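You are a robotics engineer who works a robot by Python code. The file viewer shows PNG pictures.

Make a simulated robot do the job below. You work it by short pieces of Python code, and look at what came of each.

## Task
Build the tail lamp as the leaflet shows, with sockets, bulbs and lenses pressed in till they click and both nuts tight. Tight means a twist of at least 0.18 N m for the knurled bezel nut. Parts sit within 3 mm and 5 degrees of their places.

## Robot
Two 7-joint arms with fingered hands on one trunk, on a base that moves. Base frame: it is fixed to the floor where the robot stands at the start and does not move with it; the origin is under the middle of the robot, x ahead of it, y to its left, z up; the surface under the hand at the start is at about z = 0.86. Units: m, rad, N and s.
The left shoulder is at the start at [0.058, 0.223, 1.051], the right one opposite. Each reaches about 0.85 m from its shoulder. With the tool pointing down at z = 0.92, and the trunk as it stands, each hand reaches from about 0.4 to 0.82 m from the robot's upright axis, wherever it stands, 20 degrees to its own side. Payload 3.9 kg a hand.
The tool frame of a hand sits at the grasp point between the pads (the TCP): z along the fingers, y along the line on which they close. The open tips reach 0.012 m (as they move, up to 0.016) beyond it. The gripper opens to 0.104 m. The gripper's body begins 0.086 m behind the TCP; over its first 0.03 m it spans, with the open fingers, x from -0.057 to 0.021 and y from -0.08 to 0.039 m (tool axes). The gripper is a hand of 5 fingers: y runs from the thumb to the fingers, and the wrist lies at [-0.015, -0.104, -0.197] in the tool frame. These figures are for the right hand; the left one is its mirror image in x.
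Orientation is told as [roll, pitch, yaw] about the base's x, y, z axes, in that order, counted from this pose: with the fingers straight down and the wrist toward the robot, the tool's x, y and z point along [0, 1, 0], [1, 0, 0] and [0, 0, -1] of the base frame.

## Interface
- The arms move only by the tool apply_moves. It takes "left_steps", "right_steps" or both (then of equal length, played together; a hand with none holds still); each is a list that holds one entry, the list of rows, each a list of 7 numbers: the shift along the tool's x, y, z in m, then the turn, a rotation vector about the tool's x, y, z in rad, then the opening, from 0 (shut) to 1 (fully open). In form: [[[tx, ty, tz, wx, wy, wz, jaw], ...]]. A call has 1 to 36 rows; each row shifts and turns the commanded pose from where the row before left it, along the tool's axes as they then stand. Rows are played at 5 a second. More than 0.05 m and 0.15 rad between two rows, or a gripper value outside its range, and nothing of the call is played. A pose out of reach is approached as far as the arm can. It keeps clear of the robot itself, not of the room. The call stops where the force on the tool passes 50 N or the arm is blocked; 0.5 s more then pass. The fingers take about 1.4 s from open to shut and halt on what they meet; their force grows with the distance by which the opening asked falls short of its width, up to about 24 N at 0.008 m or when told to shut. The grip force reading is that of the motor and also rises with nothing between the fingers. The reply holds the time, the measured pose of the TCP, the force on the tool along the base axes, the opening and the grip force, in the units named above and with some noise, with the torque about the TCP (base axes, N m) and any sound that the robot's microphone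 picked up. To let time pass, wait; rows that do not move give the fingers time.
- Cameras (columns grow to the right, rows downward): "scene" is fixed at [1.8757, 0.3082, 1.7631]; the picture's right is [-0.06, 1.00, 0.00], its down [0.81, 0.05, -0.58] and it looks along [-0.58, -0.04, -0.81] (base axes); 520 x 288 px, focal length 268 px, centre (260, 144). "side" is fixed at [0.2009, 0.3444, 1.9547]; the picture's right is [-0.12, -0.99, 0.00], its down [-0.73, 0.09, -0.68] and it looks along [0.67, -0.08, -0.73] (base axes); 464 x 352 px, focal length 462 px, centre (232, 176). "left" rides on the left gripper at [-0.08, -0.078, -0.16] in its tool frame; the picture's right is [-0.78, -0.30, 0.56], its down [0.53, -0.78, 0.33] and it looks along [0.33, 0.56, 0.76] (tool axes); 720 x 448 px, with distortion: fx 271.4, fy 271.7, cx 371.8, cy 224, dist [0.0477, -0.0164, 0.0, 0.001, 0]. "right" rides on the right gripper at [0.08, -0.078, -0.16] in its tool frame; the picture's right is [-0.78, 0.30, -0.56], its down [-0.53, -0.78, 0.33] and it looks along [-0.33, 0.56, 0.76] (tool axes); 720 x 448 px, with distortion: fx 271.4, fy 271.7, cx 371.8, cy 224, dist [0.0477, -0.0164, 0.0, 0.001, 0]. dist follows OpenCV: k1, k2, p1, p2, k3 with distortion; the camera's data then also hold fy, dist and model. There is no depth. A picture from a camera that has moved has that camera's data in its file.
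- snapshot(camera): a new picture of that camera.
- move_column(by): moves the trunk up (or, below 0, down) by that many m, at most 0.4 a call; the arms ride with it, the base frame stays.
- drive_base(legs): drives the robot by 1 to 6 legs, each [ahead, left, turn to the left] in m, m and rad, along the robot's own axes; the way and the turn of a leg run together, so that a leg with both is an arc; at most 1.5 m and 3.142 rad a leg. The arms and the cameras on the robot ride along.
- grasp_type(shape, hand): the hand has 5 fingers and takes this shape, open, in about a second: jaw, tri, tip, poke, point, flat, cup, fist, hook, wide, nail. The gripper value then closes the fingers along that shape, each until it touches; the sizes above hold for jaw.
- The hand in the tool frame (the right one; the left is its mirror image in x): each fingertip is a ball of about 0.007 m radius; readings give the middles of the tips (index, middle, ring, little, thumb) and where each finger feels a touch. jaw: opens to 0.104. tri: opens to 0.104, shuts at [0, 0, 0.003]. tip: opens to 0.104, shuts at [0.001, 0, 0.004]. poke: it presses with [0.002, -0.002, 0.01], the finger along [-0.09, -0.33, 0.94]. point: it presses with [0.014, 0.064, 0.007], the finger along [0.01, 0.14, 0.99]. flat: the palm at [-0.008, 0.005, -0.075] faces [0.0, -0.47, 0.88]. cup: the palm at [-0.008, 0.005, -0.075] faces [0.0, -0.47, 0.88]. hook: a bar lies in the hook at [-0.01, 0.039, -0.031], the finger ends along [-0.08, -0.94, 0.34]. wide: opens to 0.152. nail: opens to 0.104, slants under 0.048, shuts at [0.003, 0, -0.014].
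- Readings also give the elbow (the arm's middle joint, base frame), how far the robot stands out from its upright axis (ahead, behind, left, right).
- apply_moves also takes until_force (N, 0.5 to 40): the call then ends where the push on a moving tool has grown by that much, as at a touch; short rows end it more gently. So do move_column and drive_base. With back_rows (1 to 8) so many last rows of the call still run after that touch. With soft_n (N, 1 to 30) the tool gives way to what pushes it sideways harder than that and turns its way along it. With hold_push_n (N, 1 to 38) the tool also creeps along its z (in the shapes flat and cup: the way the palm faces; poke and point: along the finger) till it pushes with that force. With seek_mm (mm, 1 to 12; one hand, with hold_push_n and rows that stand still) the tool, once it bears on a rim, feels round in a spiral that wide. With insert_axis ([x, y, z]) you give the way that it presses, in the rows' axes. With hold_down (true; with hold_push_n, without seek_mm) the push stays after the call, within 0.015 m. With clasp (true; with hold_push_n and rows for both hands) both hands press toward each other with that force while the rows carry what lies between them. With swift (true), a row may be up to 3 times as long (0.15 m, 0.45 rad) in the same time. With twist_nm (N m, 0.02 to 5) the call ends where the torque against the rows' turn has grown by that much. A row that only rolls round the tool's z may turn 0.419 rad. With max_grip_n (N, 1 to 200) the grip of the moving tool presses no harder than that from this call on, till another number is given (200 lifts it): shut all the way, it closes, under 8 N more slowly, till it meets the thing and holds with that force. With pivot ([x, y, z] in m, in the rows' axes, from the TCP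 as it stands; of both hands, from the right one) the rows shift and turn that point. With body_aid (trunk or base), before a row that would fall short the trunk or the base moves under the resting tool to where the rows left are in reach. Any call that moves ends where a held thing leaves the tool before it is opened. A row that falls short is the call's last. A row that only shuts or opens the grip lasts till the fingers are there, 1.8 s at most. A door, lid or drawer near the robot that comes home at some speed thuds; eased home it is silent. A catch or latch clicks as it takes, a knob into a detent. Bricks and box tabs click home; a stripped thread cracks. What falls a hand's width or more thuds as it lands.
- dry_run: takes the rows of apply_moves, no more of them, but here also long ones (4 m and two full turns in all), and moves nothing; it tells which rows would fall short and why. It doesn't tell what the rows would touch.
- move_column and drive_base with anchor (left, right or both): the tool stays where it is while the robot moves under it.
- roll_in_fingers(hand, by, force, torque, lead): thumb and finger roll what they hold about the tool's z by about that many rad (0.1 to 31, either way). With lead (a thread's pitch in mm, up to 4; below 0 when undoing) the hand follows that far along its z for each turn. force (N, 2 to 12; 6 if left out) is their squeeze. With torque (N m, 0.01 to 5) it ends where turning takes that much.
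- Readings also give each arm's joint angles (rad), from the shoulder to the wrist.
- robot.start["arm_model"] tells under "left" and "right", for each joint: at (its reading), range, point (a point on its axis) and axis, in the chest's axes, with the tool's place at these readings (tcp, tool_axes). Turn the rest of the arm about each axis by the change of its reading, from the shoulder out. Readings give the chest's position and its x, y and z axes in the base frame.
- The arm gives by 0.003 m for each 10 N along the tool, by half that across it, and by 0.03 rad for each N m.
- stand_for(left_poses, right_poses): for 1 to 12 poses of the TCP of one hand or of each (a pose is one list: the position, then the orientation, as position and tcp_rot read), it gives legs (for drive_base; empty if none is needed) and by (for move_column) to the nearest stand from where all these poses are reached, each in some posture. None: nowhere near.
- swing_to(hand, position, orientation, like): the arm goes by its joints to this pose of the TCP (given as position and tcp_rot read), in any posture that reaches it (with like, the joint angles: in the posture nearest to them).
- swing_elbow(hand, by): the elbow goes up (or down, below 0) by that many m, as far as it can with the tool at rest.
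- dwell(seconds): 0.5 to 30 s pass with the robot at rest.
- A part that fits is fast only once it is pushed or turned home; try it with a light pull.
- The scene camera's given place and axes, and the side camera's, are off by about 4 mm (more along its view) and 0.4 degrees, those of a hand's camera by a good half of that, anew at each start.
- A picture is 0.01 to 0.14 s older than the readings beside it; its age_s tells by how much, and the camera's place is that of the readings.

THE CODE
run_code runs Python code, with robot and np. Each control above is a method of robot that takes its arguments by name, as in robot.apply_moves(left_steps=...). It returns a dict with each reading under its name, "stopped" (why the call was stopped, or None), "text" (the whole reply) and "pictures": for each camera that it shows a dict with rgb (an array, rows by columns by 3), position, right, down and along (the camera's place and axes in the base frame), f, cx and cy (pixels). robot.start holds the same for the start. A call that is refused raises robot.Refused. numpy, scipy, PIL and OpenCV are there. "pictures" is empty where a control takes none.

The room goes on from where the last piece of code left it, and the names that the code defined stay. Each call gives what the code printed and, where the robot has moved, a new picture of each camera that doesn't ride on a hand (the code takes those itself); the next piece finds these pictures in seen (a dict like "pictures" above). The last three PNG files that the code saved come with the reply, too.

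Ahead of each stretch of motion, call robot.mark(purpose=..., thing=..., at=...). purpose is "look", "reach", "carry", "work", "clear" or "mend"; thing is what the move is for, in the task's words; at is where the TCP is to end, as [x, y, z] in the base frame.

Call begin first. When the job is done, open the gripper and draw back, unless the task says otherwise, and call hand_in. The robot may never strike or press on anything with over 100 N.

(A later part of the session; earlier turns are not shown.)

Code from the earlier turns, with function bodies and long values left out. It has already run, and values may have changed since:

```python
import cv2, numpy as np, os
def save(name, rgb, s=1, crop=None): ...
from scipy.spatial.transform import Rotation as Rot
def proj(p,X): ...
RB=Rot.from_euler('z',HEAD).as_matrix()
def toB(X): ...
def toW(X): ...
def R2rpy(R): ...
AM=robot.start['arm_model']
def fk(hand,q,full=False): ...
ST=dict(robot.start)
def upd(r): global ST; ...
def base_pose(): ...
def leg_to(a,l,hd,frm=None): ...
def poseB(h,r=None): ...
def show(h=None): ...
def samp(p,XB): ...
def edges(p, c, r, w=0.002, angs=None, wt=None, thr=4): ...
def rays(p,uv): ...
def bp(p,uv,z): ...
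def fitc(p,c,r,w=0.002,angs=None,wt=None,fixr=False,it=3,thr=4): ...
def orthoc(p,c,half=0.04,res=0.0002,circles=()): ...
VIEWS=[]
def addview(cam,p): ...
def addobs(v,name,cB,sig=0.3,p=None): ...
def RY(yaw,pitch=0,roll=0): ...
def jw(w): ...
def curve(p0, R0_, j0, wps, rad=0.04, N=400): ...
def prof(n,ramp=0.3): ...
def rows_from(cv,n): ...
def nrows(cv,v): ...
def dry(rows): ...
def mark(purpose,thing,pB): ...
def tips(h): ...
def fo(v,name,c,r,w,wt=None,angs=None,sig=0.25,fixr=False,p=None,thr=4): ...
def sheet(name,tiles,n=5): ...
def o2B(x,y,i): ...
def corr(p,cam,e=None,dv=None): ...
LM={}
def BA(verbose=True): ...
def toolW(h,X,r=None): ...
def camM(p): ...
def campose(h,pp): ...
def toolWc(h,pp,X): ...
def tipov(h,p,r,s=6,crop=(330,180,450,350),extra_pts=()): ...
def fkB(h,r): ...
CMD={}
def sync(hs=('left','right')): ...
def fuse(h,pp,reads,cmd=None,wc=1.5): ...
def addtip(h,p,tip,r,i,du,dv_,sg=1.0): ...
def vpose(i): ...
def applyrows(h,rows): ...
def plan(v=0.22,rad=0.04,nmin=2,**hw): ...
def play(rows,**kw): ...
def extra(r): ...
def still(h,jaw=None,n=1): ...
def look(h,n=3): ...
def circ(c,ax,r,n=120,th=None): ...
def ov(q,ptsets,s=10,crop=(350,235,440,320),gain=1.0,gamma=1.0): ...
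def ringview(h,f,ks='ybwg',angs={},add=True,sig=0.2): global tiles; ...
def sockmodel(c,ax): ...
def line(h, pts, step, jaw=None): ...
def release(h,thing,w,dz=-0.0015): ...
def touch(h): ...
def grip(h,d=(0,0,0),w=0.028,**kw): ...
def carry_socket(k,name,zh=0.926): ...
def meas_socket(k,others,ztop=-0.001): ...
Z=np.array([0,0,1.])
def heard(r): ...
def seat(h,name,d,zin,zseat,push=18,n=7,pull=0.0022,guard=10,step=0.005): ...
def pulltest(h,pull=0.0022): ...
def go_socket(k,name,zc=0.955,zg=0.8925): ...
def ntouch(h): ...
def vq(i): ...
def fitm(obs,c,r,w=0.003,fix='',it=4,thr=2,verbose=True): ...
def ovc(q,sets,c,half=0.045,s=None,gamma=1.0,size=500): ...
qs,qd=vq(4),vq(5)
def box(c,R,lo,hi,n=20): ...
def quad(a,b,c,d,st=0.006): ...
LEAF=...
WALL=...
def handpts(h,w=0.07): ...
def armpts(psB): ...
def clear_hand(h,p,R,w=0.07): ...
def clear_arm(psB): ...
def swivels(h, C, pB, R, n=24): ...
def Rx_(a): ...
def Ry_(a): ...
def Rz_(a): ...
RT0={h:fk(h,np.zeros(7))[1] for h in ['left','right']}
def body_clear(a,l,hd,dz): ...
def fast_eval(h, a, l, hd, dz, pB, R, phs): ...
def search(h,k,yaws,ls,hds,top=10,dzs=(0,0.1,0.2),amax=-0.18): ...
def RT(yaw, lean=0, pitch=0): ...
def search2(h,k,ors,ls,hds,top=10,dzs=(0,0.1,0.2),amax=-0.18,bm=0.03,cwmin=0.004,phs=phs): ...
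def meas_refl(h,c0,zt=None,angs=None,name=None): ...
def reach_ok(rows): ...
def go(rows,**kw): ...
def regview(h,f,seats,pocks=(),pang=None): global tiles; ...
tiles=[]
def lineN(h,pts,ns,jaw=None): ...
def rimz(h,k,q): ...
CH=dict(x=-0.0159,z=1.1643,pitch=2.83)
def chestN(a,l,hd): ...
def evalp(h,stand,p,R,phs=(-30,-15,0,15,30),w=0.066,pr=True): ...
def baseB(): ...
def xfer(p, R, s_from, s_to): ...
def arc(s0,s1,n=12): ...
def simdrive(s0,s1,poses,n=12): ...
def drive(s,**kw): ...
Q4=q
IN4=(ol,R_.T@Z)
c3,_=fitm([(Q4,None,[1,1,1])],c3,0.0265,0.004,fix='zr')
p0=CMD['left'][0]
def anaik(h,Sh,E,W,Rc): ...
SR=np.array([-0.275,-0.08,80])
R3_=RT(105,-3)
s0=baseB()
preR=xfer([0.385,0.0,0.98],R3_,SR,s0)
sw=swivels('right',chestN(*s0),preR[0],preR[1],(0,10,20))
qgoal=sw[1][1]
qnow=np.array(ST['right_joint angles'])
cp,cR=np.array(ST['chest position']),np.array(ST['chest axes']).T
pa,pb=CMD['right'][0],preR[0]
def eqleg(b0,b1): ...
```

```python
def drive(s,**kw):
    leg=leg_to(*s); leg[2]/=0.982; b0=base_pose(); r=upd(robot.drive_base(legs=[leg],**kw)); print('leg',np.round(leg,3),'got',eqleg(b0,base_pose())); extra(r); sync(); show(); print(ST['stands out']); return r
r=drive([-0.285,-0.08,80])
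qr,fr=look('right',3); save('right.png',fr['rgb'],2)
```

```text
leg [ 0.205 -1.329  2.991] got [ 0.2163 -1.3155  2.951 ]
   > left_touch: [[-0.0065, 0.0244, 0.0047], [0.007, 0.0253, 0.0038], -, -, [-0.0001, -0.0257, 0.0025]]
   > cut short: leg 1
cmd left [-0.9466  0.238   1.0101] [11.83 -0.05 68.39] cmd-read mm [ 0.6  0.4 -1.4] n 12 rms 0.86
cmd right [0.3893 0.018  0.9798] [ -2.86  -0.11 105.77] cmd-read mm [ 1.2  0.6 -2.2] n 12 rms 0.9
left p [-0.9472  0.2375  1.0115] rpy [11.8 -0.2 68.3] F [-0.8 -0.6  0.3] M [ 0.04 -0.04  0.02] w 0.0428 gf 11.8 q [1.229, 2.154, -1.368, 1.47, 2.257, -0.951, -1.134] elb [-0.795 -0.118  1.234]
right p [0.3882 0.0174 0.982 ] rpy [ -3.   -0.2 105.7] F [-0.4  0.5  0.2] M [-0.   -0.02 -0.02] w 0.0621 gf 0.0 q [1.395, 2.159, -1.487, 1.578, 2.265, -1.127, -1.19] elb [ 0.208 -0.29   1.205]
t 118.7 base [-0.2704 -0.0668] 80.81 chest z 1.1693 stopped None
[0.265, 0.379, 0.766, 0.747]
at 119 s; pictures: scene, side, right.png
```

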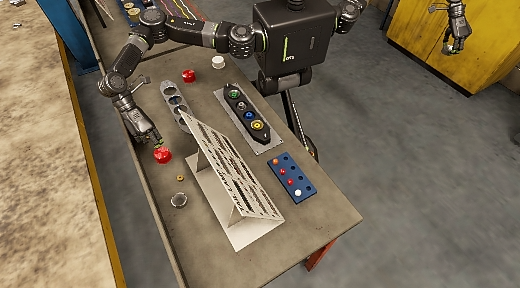

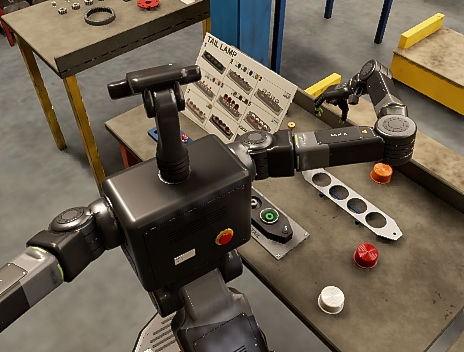

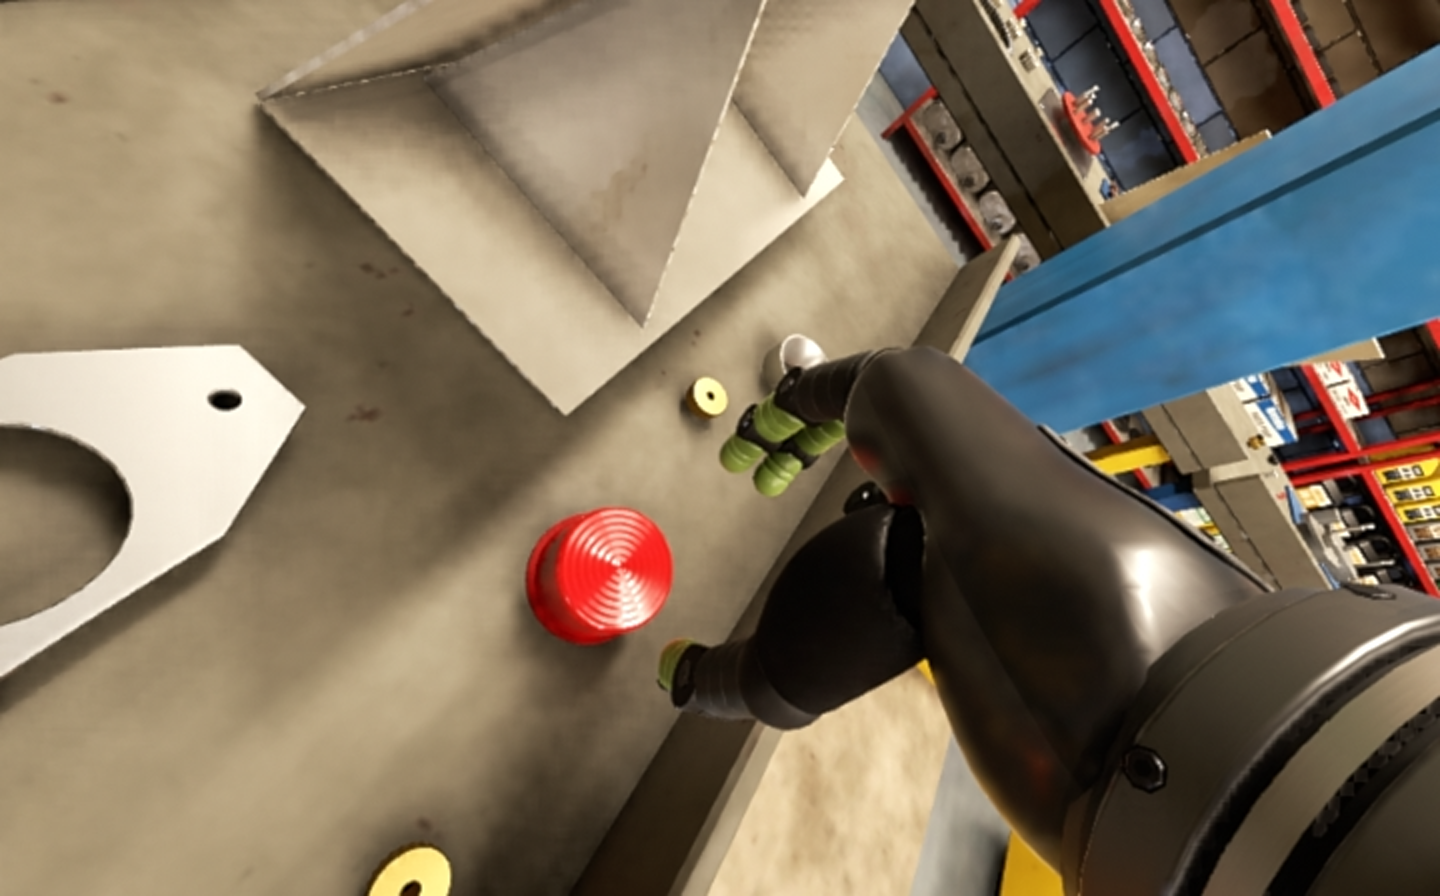

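```python
Q5=qr; save('o2.png',ov(qr,[LEAF[::3],WALL[::9]],2,(0,0,720,448)))
CH['z']=ST['chest position'][2]; s0=baseB()
for o in [(105,-3),(110,-5),(115,-6)]:
    print(o)
    for p in [(0.395,0.08,0.95),(0.398,0.15,0.93),(0.398,0.2,0.92),(0.396,0.237,0.915),(0.396,0.237,0.88)]: evalp('right',s0,p,RT(*o),phs=(-20,0,20))
c3,_=fitm([(Q4,None,[1,1,1]),(qs,None,[1,1,1])],c3,0.0265,0.004,fix='zr')
n2,rn=fitm([(Q4,None,[1,1,-1]),(Q5,None,[1,1,-1])],[0.3612,0.1537,0.874],0.0115,0.004)
save('o1.png',np.hstack([ovc(x,[circ(n2,Z,rn),circ([*n2[:2],0.861],Z,rn)],n2,0.025,size=500) for x in (Q4,Q5)]+[ovc(Q5,[circ(c3,Z,0.0258)],c3,0.05,size=500)]))
```

```text
Traceback (most recent call last):
  File "code64", line 2, in <module>
    Q5=qr; save('o2.png',ov(qr,[LEAF[::3],WALL[::9]],2,(0,0,720,448)))
                         ~~^^^^^^^^^^^^^^^^^^^^^^^^^^^^^^^^^^^^^^^^^^
  File "code24", line 11, in ov
    for u,v in proj(q,toW(X)): cv2.circle(img,(int(round((u-x0)*s)),int(round((v-y0)*s))),1,cols[i%6],-1)
                               ~~~~~~~~~~^^^^^^^^^^^^^^^^^^^^^^^^^^^^^^^^^^^^^^^^^^^^^^^^^^^^^^^^^^^^^^^^
cv2.error: OpenCV(4.12.0) :-1: error: (-5:Bad argument) in function 'circle'
> Overload resolution failed:
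>  - Can't parse 'center'. Sequence item with index 0 has a wrong type
>  - Can't parse 'center'. Sequence item with index 0 has a wrong type
at 119 s; pictures: none, as the robot has not moved
```

```python
def ov(q,ptsets,s=10,crop=(350,235,440,320),gain=1.0,gamma=1.0):
    x0,y0,x1,y1=crop; img=cv2.resize(q['rgb'][y0:y1,x0:x1],None,fx=s,fy=s,interpolation=cv2.INTER_CUBIC)
    img=np.clip(255*(img/255.*gain)**gamma,0,255).astype(np.uint8).copy()
    cols=[(255,0,255),(0,255,255),(255,0,0),(0,0,255),(0,255,0),(255,255,255)]
    for i,X in enumerate(ptsets):
        W=toW(np.atleast_2d(X)); d=W-q['position']; d/=np.linalg.norm(d,axis=1,keepdims=True); W=W[d@q['along']>0.5]
        if len(W):
            for u,v in proj(q,W): cv2.circle(img,(int(round((u-x0)*s)),int(round((v-y0)*s))),1,cols[i%6],-1)
    return img
Q5=qr; save('o2.png',ov(qr,[LEAF[::2],WALL[::9]],2,(0,0,720,448)))
CH['z']=ST['chest position'][2]; s0=baseB()
for o in [(105,-3),(110,-5),(115,-6)]:
    print(o)
    for p in [(0.395,0.08,0.95),(0.398,0.15,0.93),(0.398,0.2,0.92),(0.396,0.237,0.915),(0.396,0.237,0.88)]: evalp('right',s0,p,RT(*o),phs=(-20,0,20))
c3,_=fitm([(Q4,None,[1,1,1]),(qs,None,[1,1,1])],c3,0.0265,0.004,fix='zr')
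n2,rn=fitm([(Q4,None,[1,1,-1]),(Q5,None,[1,1,-1])],[0.3612,0.1537,0.874],0.0115,0.004)
save('o1.png',np.hstack([ovc(x,[circ(n2,Z,rn),circ([*n2[:2],0.861],Z,rn)],n2,0.025,size=500) for x in (Q4,Q5)]+[ovc(Q5,[circ(c3,Z,0.0258)],c3,0.05,size=500)]))
```

```text
(105, -3)
[0.395 0.08  0.95 ] hand 84 wall 59 arm [96, 121, 121] marg ['0.49j2', '0.54j2', '0.48j5'] q4 [np.float64(1.55)] elb [[0.23, -0.24, 1.23]]
[0.398 0.15  0.93 ] hand 42 wall 52 arm [89, 92, 92] marg ['0.49j1', '0.72j2', '0.52j5'] q4 [np.float64(1.46)] elb [[0.26, -0.19, 1.21]]
[0.398 0.2   0.92 ] hand 42 wall 45 arm [67, 69, 70] marg ['0.77j6', '0.43j3', '0.54j5'] q4 [np.float64(1.38)] elb [[0.27, -0.14, 1.2]]
[0.396 0.237 0.915] hand 43 wall 43 arm [51, 52, 53] marg ['0.80j6', '0.79j1', '0.55j5'] q4 [np.float64(1.31)] elb [[0.28, -0.11, 1.2]]
[0.396 0.237 0.88 ] hand 49 wall 25 arm [60, 55, 50] marg ['0.84j6', '0.93j5', '0.56j5'] q4 [np.float64(1.28)] elb [[0.28, -0.11, 1.18]]
(110, -5)
[0.395 0.08  0.95 ] hand 84 wall 56 arm [97, 122, 122] marg ['0.50j2', '0.55j2', '0.46j5'] q4 [np.float64(1.54)] elb [[0.24, -0.24, 1.23]]
[0.398 0.15  0.93 ] hand 50 wall 49 arm [90, 93, 93] marg ['0.50j1', '0.72j2', '0.50j5'] q4 [np.float64(1.45)] elb [[0.26, -0.18, 1.21]]
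[0.398 0.2   0.92 ] hand 47 wall 49 arm [68, 70, 70] marg ['0.75j6', '0.41j3', '0.51j5'] q4 [np.float64(1.37)] elb [[0.27, -0.14, 1.2]]
[0.396 0.237 0.915] hand 48 wall 47 arm [52, 53, 53] marg ['0.78j6', '0.85j1', '0.52j5'] q4 [np.float64(1.29)] elb [[0.28, -0.11, 1.2]]
[0.396 0.237 0.88 ] hand 54 wall 30 arm [60, 56, 50] marg ['0.83j6', '0.90j5', '0.53j5'] q4 [np.float64(1.27)] elb [[0.28, -0.11, 1.18]]
(115, -6)
[0.395 0.08  0.95 ] hand 82 wall 53 arm [98, 126, 126] marg ['0.51j2', '0.56j2', '0.43j5'] q4 [np.float64(1.52)] elb [[0.24, -0.23, 1.23]]
[0.398 0.15  0.93 ] hand 59 wall 46 arm [91, 96, 96] marg ['0.52j1', '0.71j3', '0.46j5'] q4 [np.float64(1.42)] elb [[0.26, -0.18, 1.21]]
[0.398 0.2   0.92 ] hand 54 wall 46 arm [70, 72, 73] marg ['0.72j6', '0.36j3', '0.47j5'] q4 [np.float64(1.33)] elb [[0.27, -0.14, 1.2]]
[0.396 0.237 0.915] hand 55 wall 48 arm [53, 54, 55] marg ['0.75j6', '0.84j5', '0.48j5'] q4 [np.float64(1.26)] elb [[0.28, -0.11, 1.2]]
[0.396 0.237 0.88 ] hand 63 wall 34 arm [61, 57, 52] marg ['0.79j6', '0.86j5', '0.49j5'] q4 [np.float64(1.23)] elb [[0.28, -0.1, 1.18]]
fit [0.3957 0.2368 0.881 ] 0.0265 med 0.38 [60, 42]
fit [0.3598 0.1523 0.8749] 0.0128 med 0.23 [60, 60]
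at 119 s; pictures: o2.png, o1.png
```

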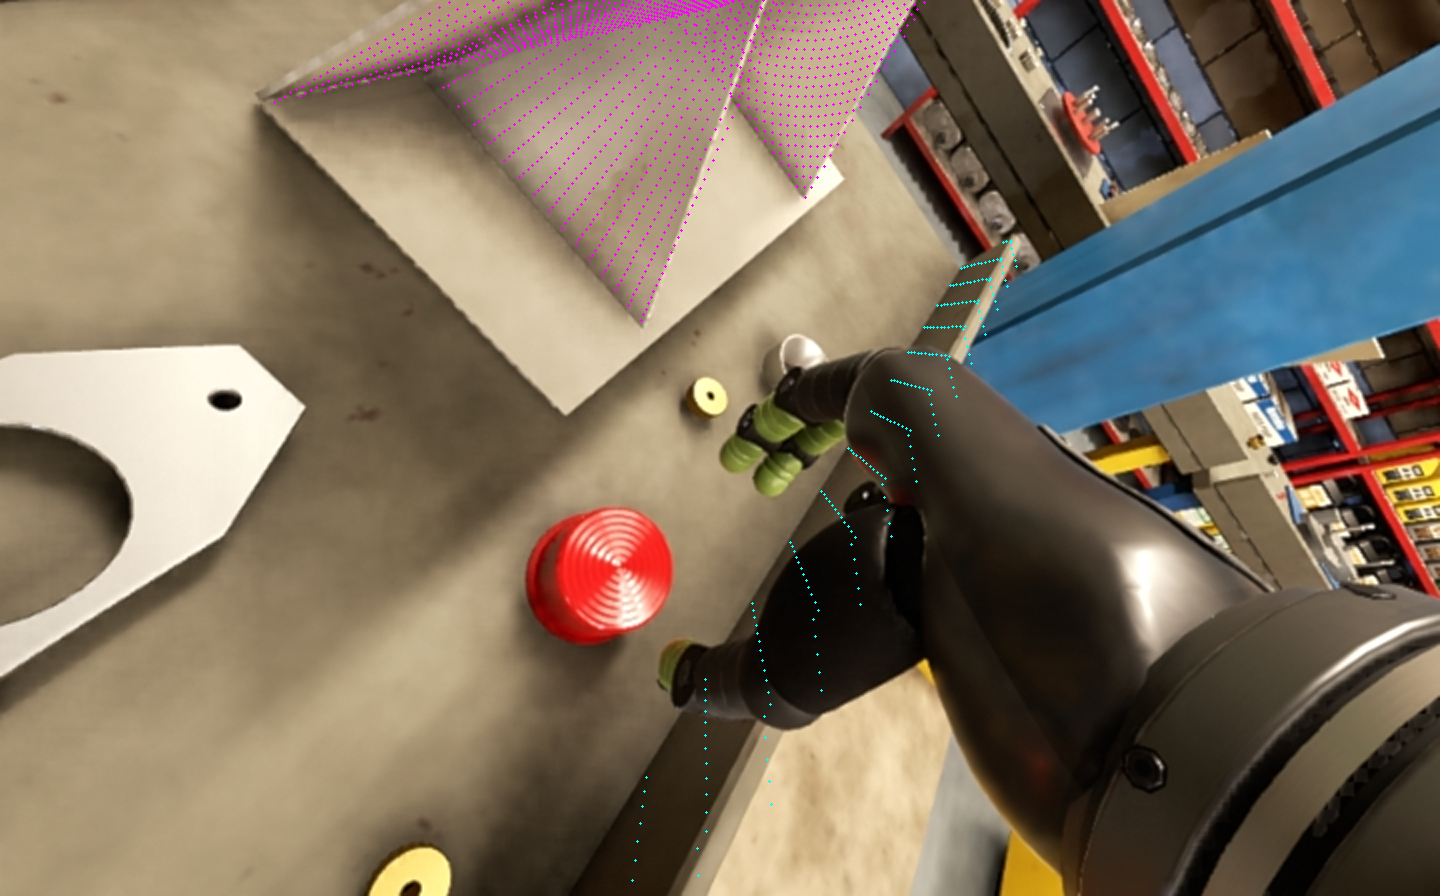

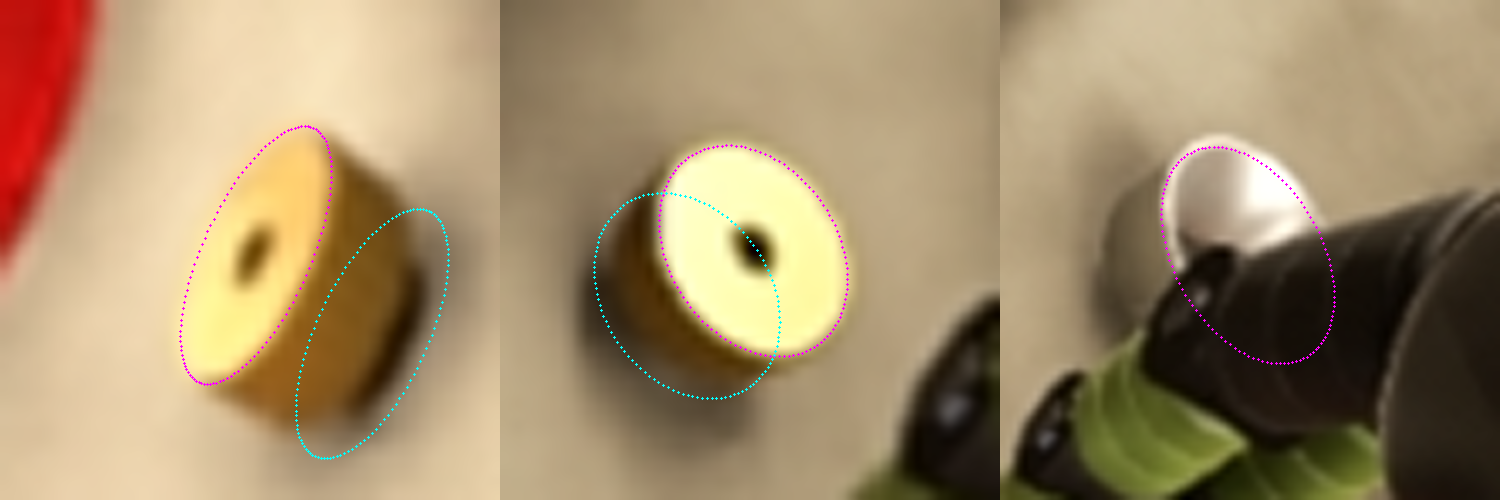

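```python
SC_=np.array([-0.50,0.08,0]); R3_=RT(110,-3); t3=np.r_[c3[:2],0.8772]-R3_@[0,0,0.0035]
RL4=RT(-35,12)
pc,Rc=xfer([-0.03,0.07,1.01],RL4,SC_,s0); print(pc,np.degrees(R2rpy(Rc)))
v1=xfer([-0.13,0.66,1.01],RT(-15,12),SC_,s0); v2=xfer([-0.03,0.40,1.01],RT(-25,12),SC_,s0)
mark('reach','last reflector behind the leaflet',t3)
rows=plan(right=[([0.397,0.13,0.94],R3_,jw(0.066)),(np.r_[t3[:2],0.92],None),(t3,None)],rad=0.02,v=0.24)
rl=plan(left=[v1,v2,(pc,Rc)],rad=0.2,v=0.245); n=len(rl['left'])
rows=plan(right=[([0.397,0.13,0.94],R3_,jw(0.066)),(np.r_[t3[:2],0.92],None),(t3,None)],rad=0.02,v=0.24,nmin=n); rows['left']=rl['left']; print(n,len(rows['right']))
r=go(rows); show()
cr,or_,i1,q,f=meas_refl('right',c3); save('o1.png',i1); save('right.png',f['rgb'],2); print('offset from grasp centre',cr-(campose('right',f)[0]+R3_@[0,0,0.0035]))
```

```text
[-0.1855  0.3955  1.01  ] [12.      0.     45.8078]
20 20
   > left_touch: [[-0.007, 0.024, 0.0042], [0.0071, 0.0231, 0.0029], -, -, [-0.0005, -0.026, 0.004]]
cmd right [0.3955 0.2368 0.8809] [ -2.99   0.06 110.  ] cmd-read mm [0.2 0.6 0.3] n 12 rms 0.82
cmd left [-0.1857  0.3955  1.0099] [12.02  0.01 45.82] cmd-read mm [-0.7 -0.1 -0.8] n 12 rms 0.96
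left p [-0.185   0.3956  1.0107] rpy [12.  -0.1 45.9] F [ 0.2 -0.1 -0.5] M [-0.01 -0.    0.02] w 0.0437 gf 11.7 q [1.251, 0.26, -1.037, 1.885, 0.726, -1.71, 0.585] elb [-0.509  0.298  1.061]
right p [0.3953 0.2362 0.8806] rpy [ -2.8   0.  110. ] F [-0.4 -0.7  0.1] M [ 0.02 -0.01  0.  ] w 0.0654 gf 0.0 q [1.271, 1.538, -1.511, 1.213, 2.234, -0.895, -1.134] elb [ 0.277 -0.105  1.159]
t 123.9 base [-0.2705 -0.0669] 80.81 chest z 1.17 stopped None
fit [0.3956 0.2378 0.881 ] 0.0263 med 0.36 [59]
right refl [0.3956 0.2378 0.881 ] in tool [-0.0008  0.0011 -0.0001]
offset from grasp centre [0.0002 0.0013 0.0037]
at 124 s; pictures: scene, side, o1.png, right.png
```

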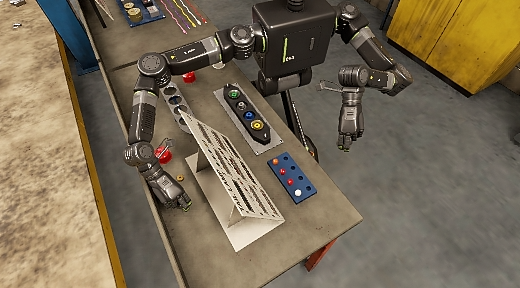

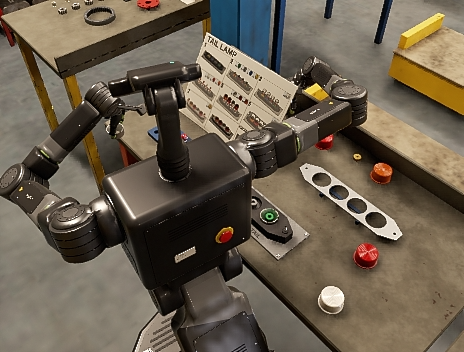

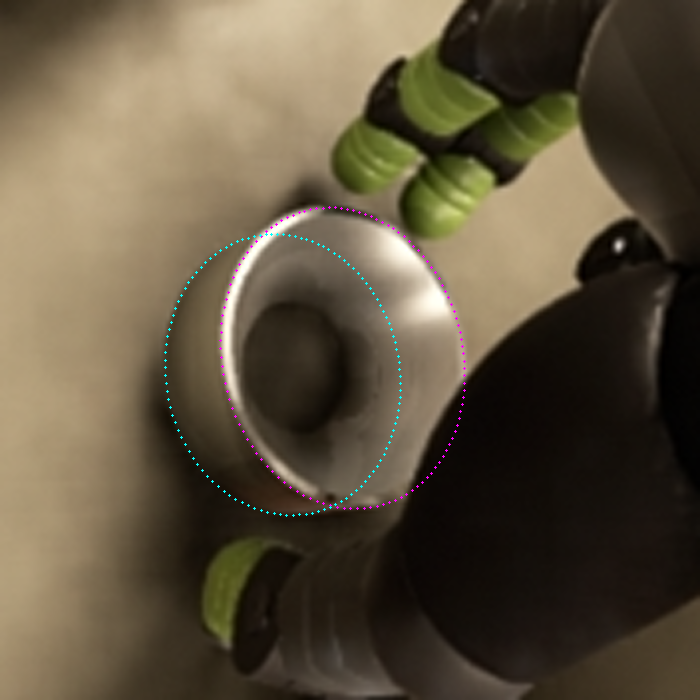

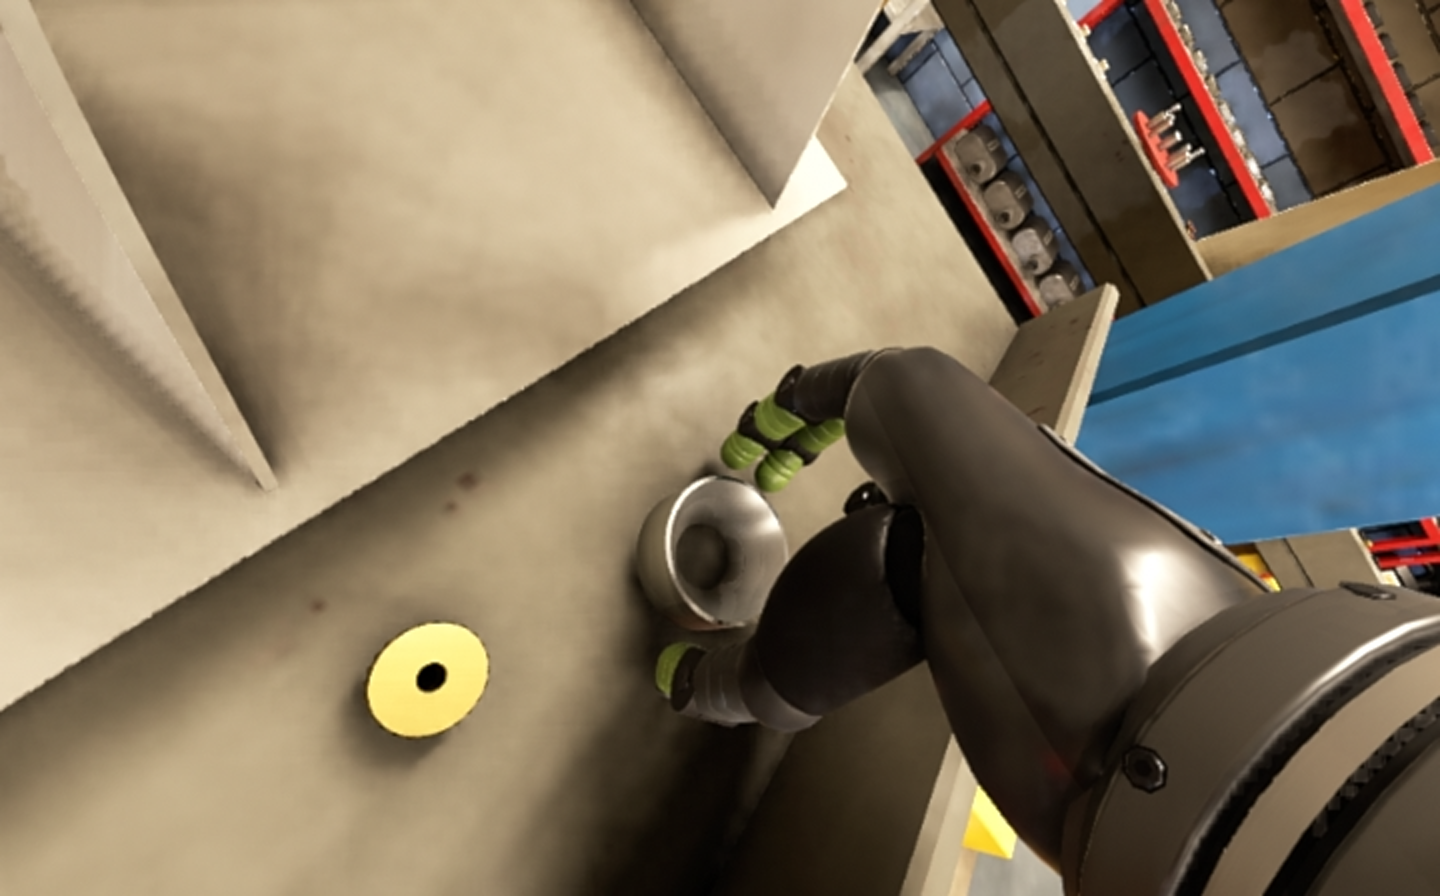

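```python
Q6=q
r=play({'right':[[-0.0004,0.0008,0,0,0,0,jw(0.06)]]+still('right',0)},max_grip_n=12); show('right'); tips('right')
cr,or_,i1,q,f=meas_refl('right',c3); a_,R_=campose('right',f); IN3=(or_,R_.T@Z); print(IN3); save('o1.png',i1)
outR=(np.array([0.375,0.0,1.0]),RT(100,-3))
simdrive(s0,SC_,{'left':CMD['left'],'right':outR})
```

```text
> left_touch: [[-0.0077, 0.0242, 0.0046], [0.0073, 0.0244, 0.0033], -, -, [-0.001, -0.0258, 0.0032]]
   > right_touch: [[0.0071, 0.0249, 0.0036], [-0.0057, 0.0249, 0.0042], -, -, [-0.0003, -0.0247, 0.0023]]
cmd right [0.3956 0.2377 0.8809] [ -3.04   0.04 110.01] cmd-read mm [ 0.4  1.2 -0. ] n 12 rms 0.93
right p [0.3952 0.2365 0.8809] rpy [ -2.8   0.1 110.2] F [-0.1 -0.3  0.3] M [-0.01  0.01  0.02] w 0.0453 gf 11.7 q [1.272, 1.538, -1.51, 1.213, 2.232, -0.897, -1.133] elb [ 0.28  -0.109  1.159]
t 125.4 base [-0.2705 -0.0669] 80.81 chest z 1.17 stopped None
right [[0.0088, 0.0297, 0.0043], [-0.0096, 0.0298, 0.0043], [-0.0249, -0.0067, -0.0561], [-0.0361, -0.0085, -0.0644], [-0.0003, -0.0312, 0.0033]]
fit [0.3964 0.2367 0.881 ] 0.0263 med 0.2 [52]
right refl [0.3964 0.2367 0.881 ] in tool [-0.001  -0.0006  0.    ]
(array([-0.001 , -0.0006,  0.    ]), array([-0.0477, -0.002 , -0.9989]))
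[-0.27 -0.07 80.81] leg 0.514 | left [-0.19  0.4   1.01] hand 0.288 arm 0.116 elb [-0.54  0.31  1.19] | right [ 0.38 -0.    1.  ] hand 0.098 arm 0.118 elb [ 0.18 -0.32  1.18]
[-0.3  -0.07 73.46] leg 0.522 | left [-0.15  0.38  1.01] hand 0.258 arm 0.116 elb [-0.52  0.34  1.19] | right [ 0.35 -0.09  1.  ] hand 0.133 arm 0.118 elb [ 0.12 -0.37  1.18]
[-0.32 -0.07 66.12] leg 0.534 | left [-0.12  0.36  1.01] hand 0.230 arm 0.116 elb [-0.49  0.37  1.19] | right [ 0.32 -0.17  1.  ] hand 0.188 arm 0.118 elb [ 0.05 -0.42  1.18]
[-0.35 -0.06 58.77] leg 0.550 | left [-0.1   0.33  1.01] hand 0.207 arm 0.116 elb [-0.46  0.39  1.19] | right [ 0.27 -0.24  1.  ] hand 0.252 arm 0.118 elb [-0.02 -0.46  1.18]
[-0.38 -0.05 51.42] leg 0.569 | left [-0.08  0.31  1.01] hand 0.186 arm 0.116 elb [-0.43  0.41  1.19] | right [ 0.22 -0.31  1.  ] hand 0.318 arm 0.118 elb [-0.1  -0.49  1.18]
[-0.4  -0.04 44.08] leg 0.591 | left [-0.06  0.28  1.01] hand 0.170 arm 0.116 elb [-0.39  0.42  1.19] | right [ 0.16 -0.37  1.  ] hand 0.383 arm 0.118 elb [-0.19 -0.51  1.18]
[-0.42 -0.03 36.73] leg 0.615 | left [-0.04  0.25  1.01] hand 0.159 arm 0.116 elb [-0.35  0.43  1.19] | right [ 0.09 -0.43  1.  ] hand 0.446 arm 0.118 elb [-0.27 -0.52  1.18]
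[-0.44 -0.01 29.38] leg 0.641 | left [-0.03  0.21  1.01] hand 0.151 arm 0.116 elb [-0.32  0.44  1.19] | right [ 0.01 -0.47  1.  ] hand 0.506 arm 0.118 elb [-0.36 -0.52  1.18]
[-0.46  0.01 22.04] leg 0.652 | left [-0.02  0.18  1.01] hand 0.147 arm 0.116 elb [-0.28  0.44  1.19] | right [-0.07 -0.51  1.  ] hand 0.564 arm 0.118 elb [-0.44 -0.51  1.18]
[-0.48  0.03 14.69] leg 0.643 | left [-0.02  0.14  1.01] hand 0.147 arm 0.116 elb [-0.24  0.43  1.19] | right [-0.16 -0.53  1.  ] hand 0.618 arm 0.118 elb [-0.52 -0.48  1.18]
[-0.49  0.05  7.35] leg 0.632 | left [-0.02  0.11  1.01] hand 0.152 arm 0.116 elb [-0.2   0.42  1.19] | right [-0.24 -0.54  1.  ] hand 0.669 arm 0.118 elb [-0.6  -0.45  1.18]
[-0.5   0.08  0.  ] leg 0.618 | left [-0.03  0.07  1.01] hand 0.163 arm 0.116 elb [-0.17  0.41  1.19] | right [-0.33 -0.55  1.  ] hand 0.719 arm 0.118 elb [-0.67 -0.41  1.18]
at 125 s; pictures: scene, side, o1.png
```

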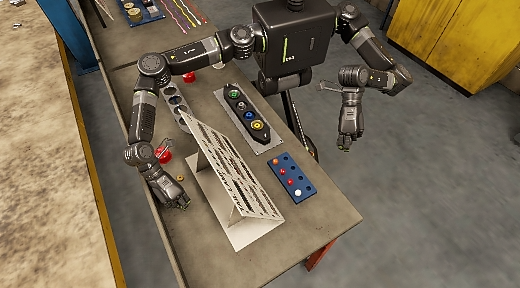

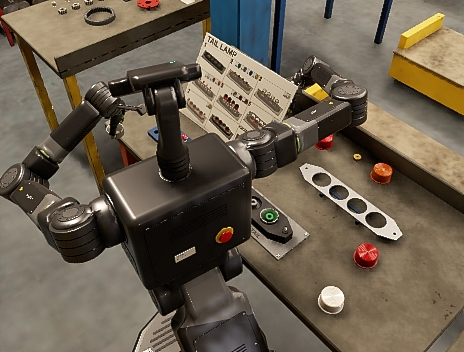

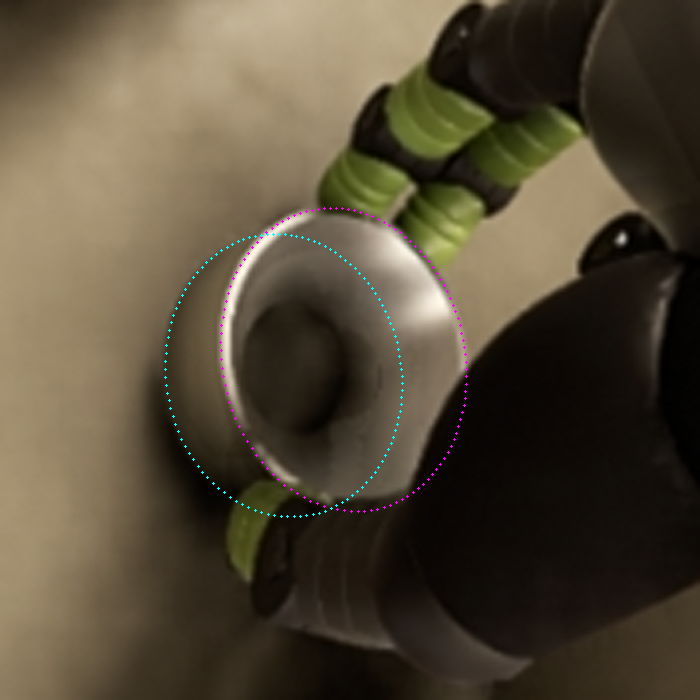

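```python
mark('carry','reflectors',[-0.003,0.034,0.912])
p0=CMD['right'][0]
r=go(plan(right=[(p0+[0,0,0.042],None),([0.398,0.13,0.945],None),([0.38,0.02,0.99],RT(104,-3))],rad=0.03,v=0.2)); show('right')
r=drive(SC_)
ql,fl=look('left',3); save('left.png',fl['rgb'],2)
```

```text
> left_touch: [[-0.0069, 0.0237, 0.0041], [0.0074, 0.0243, 0.0032], -, -, [-0.0009, -0.0262, 0.0034]]
   > right_touch: [[0.0068, 0.0247, 0.0039], [-0.0057, 0.0256, 0.0032], -, -, [0.0002, -0.0263, 0.0024]]
cmd right [0.3804 0.0199 0.99  ] [ -2.98   0.01 104.  ] cmd-read mm [ 0.  -0.8 -1.1] n 12 rms 0.94
right p [0.3804 0.0207 0.9911] rpy [ -2.7  -0.2 104.2] F [-0.5 -1.3 -0.1] M [-0.03 -0.02 -0.01] w 0.0443 gf 11.4 q [1.384, 2.196, -1.45, 1.641, 2.25, -1.115, -1.124] elb [ 0.197 -0.3    1.21 ]
t 128.6 base [-0.2705 -0.0669] 80.81 chest z 1.1684 stopped None
leg [-0.087  0.283 -1.436] got [-0.0934  0.2762 -1.426 ]
   > left_touch: [[-0.0071, 0.0245, 0.004], [0.0065, 0.0248, 0.003], -, -, [-0.0002, -0.0257, 0.0025]]
   > right_touch: [[0.0073, 0.0245, 0.0041], [-0.0071, 0.0248, 0.0041], -, -, [-0.0006, -0.0258, 0.0022]]
   > cut short: leg 1
cmd left [-0.026   0.0503  1.01  ] [ 12.11  -0.26 -36.11] cmd-read mm [ 1.   0.7 -0.3] n 12 rms 0.81
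cmd right [-0.3195 -0.5614  0.9907] [-3.08  0.11 22.21] cmd-read mm [ 0.5  0.5 -0.1] n 12 rms 0.91
left p [-0.027   0.0496  1.0103] rpy [ 12.1  -0.3 -36.2] F [ 0.6 -0.   0.2] M [ 0.03 -0.03 -0.03] w 0.0433 gf 11.8 q [1.264, 0.267, -1.051, 1.883, 0.738, -1.7, 0.595] elb [-0.17   0.362  1.069]
right p [-0.32   -0.5619  0.9908] rpy [-3.1  0.  22.1] F [ 0.3  0.4 -0.7] M [0.01 0.01 0.02] w 0.0434 gf 12.0 q [1.381, 2.196, -1.449, 1.648, 2.244, -1.11, -1.121] elb [-0.659 -0.425  1.211]
t 132.9 base [-0.499   0.0723] -0.9 chest z 1.1699 stopped None
[0.532, 0.377, 0.359, 0.735]
at 133 s; pictures: scene, side, left.png
```

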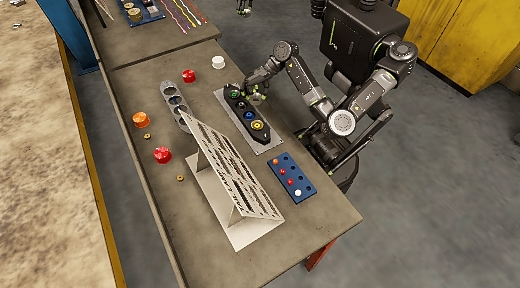

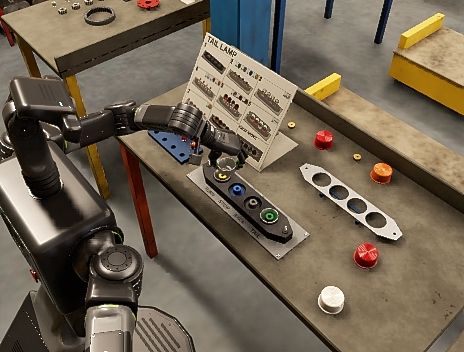

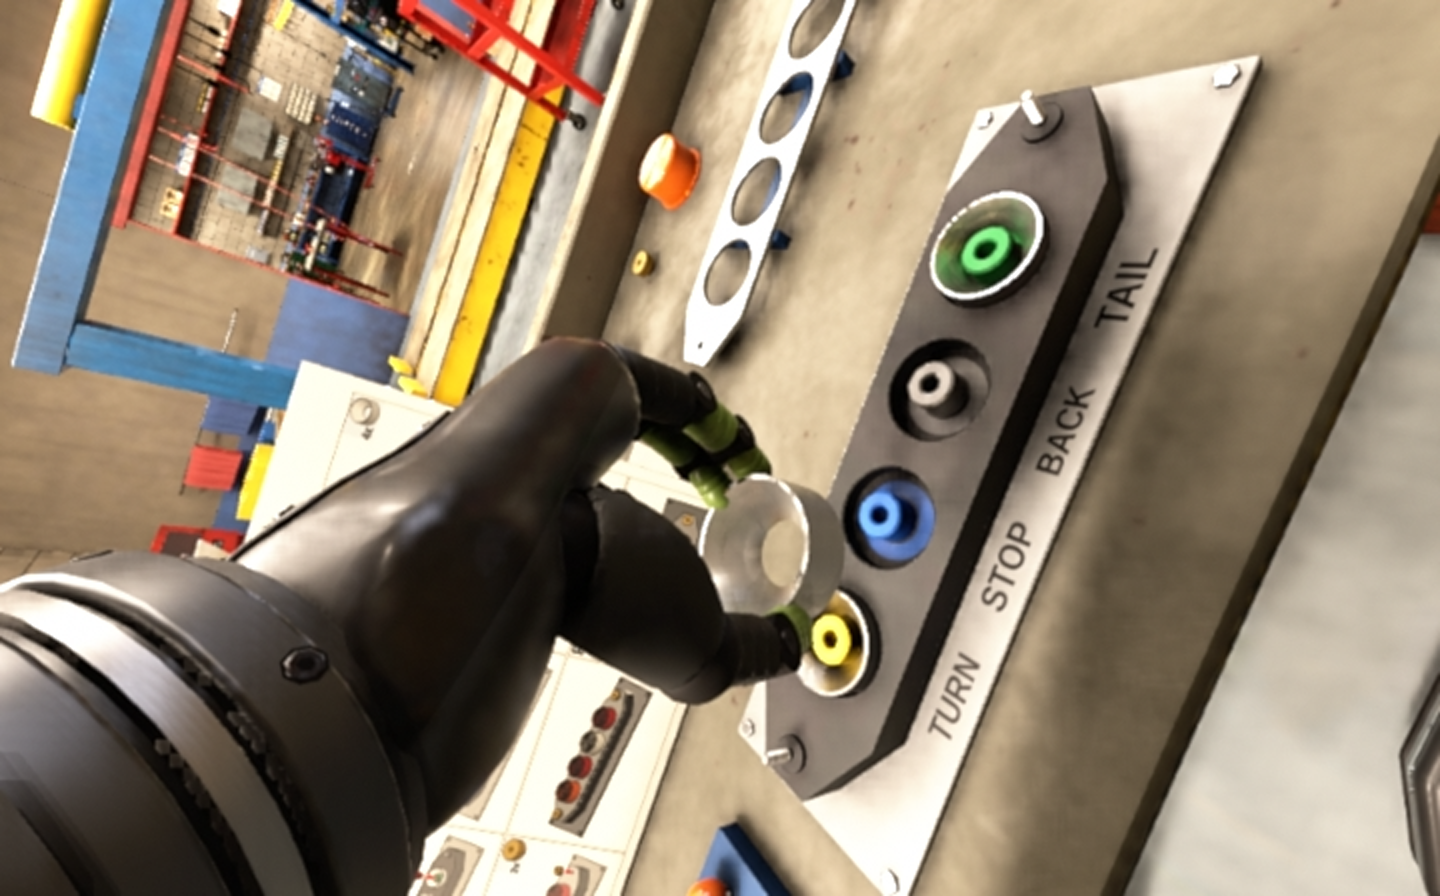

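```python
CH['z']=ST['chest position'][2]
v=regview('left',fl,'bwgy'); sheet('o2.png',tiles,4); VIEWS.pop()
RL4=RT(-35,12); hl=np.r_[LM['ring_b'][:2],0.936]-RL4@IN4[0]; RR3=RT(15,-3)
mark('carry','reflectors',[hl[0],hl[1],0.913])
rows=plan(left=[(hl+[0,0,0.03],RL4),(hl,None)],right=[([-0.12,-0.48,0.99],RT(18,-3)),([-0.02,-0.20,0.98],RR3)],rad=0.15,v=0.245)
r=go(rows); show()
def fit_tilt(obs,c,ax,r=0.0258,h=0.0205,verbose=True):
    # rim circle with free centre (xy) and tilt, plus the lower outline
    pass
def held_refl(h,k,seats,pocks,inh):
    q,f=look(h,4); v=regview(h,f,seats,pocks,np.arange(-100,100,5)); BA(False); i=len(VIEWS)-1; q=vq(i); a,R=vpose(i)
    c0=a+R@inh[0]; ax=R@inh[1]
    c,_=fitm([(q,None,[1,1,1])],c0,0.0262,0.002,fix='zr'); print('tcp',a,'expected',c0,'axis',ax,'to pocket',LM['ring_'+k]-c)
    S=[circ(c,ax,0.0258),circ(c-0.0205*ax,ax,0.0258),circ(c-0.0195*ax,ax,0.0128)]
    return c,q,S,ovc(q,S,c-[0,0,0.008],0.04,size=700,gamma=0.8)
c,q,S,im=held_refl('left','b','wgy','w',IN4)
qr,fr=look('right',3); save('o1.png',np.hstack([im,ovc(qr,S,c,0.04,size=700)])); save('right.png',fr['rgb'],2)
```

```text
left seat_b [-0.0026  0.0337  0.9056] 0.0047 0.19 60
left seat_w [-0.001  -0.0377  0.9044] 0.0051 0.1 60
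left seat_g [-0.0029 -0.1069  0.9055] 0.005 0.2 60
left seat_y [-0.0014  0.1036  0.9052] 0.0042 0.1 60
   > left_touch: [[-0.0064, 0.0244, 0.0043], [0.0069, 0.0251, 0.0031], -, -, [-0.0002, -0.0257, 0.003]]
   > right_touch: [[0.007, 0.0241, 0.0039], [-0.007, 0.0249, 0.0042], -, -, [0.0, -0.0266, 0.003]]
cmd left [-0.0037  0.0325  0.9355] [ 11.95   0.01 -35.  ] cmd-read mm [-0.8  1.3 -0.1] n 12 rms 0.91
cmd right [-0.0198 -0.1999  0.9802] [-3.   -0.06 14.99] cmd-read mm [-0.1  0.6  0.8] n 12 rms 0.87
left p [-0.0029  0.0312  0.9356] rpy [ 12.2  -0.1 -35. ] F [-0.1 -0.4  0.4] M [-0.02  0.01  0.  ] w 0.0433 gf 12.1 q [1.161, 0.232, -1.145, 1.759, 0.599, -1.548, 0.592] elb [-0.18   0.349  1.032]
right p [-0.0198 -0.2006  0.9794] rpy [-3.2 -0.4 15.3] F [ 1.1 -0.2  0. ] M [0.   0.   0.01] w 0.0434 gf 12.1 q [1.255, 1.115, -1.094, 2.025, 1.096, -1.251, 0.586] elb [-0.335 -0.439  1.12 ]
t 136.8 base [-0.499   0.0723] -0.9 chest z 1.1684 stopped None
left seat_w [-0.0018 -0.0367  0.9044] 0.0054 0.11 60
left seat_g [-0.0043 -0.1056  0.9055] 0.0048 0.3 60
left seat_y [-0.0027  0.1039  0.9052] 0.0042 0.12 60
left pock_w [-0.0027 -0.0355  0.8985] 0.027 0.1 40
fit [-0.0026  0.0334  0.9353] 0.0262 med 0.38 [45]
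tcp [-0.0036  0.0317  0.9351] expected [-0.0031  0.0335  0.9353] axis [-0.0055 -0.0051  1.    ] to pocket [-0.0009  0.0007 -0.047 ]
at 137 s; pictures: scene, side, o2.png, o1.png, right.png
```

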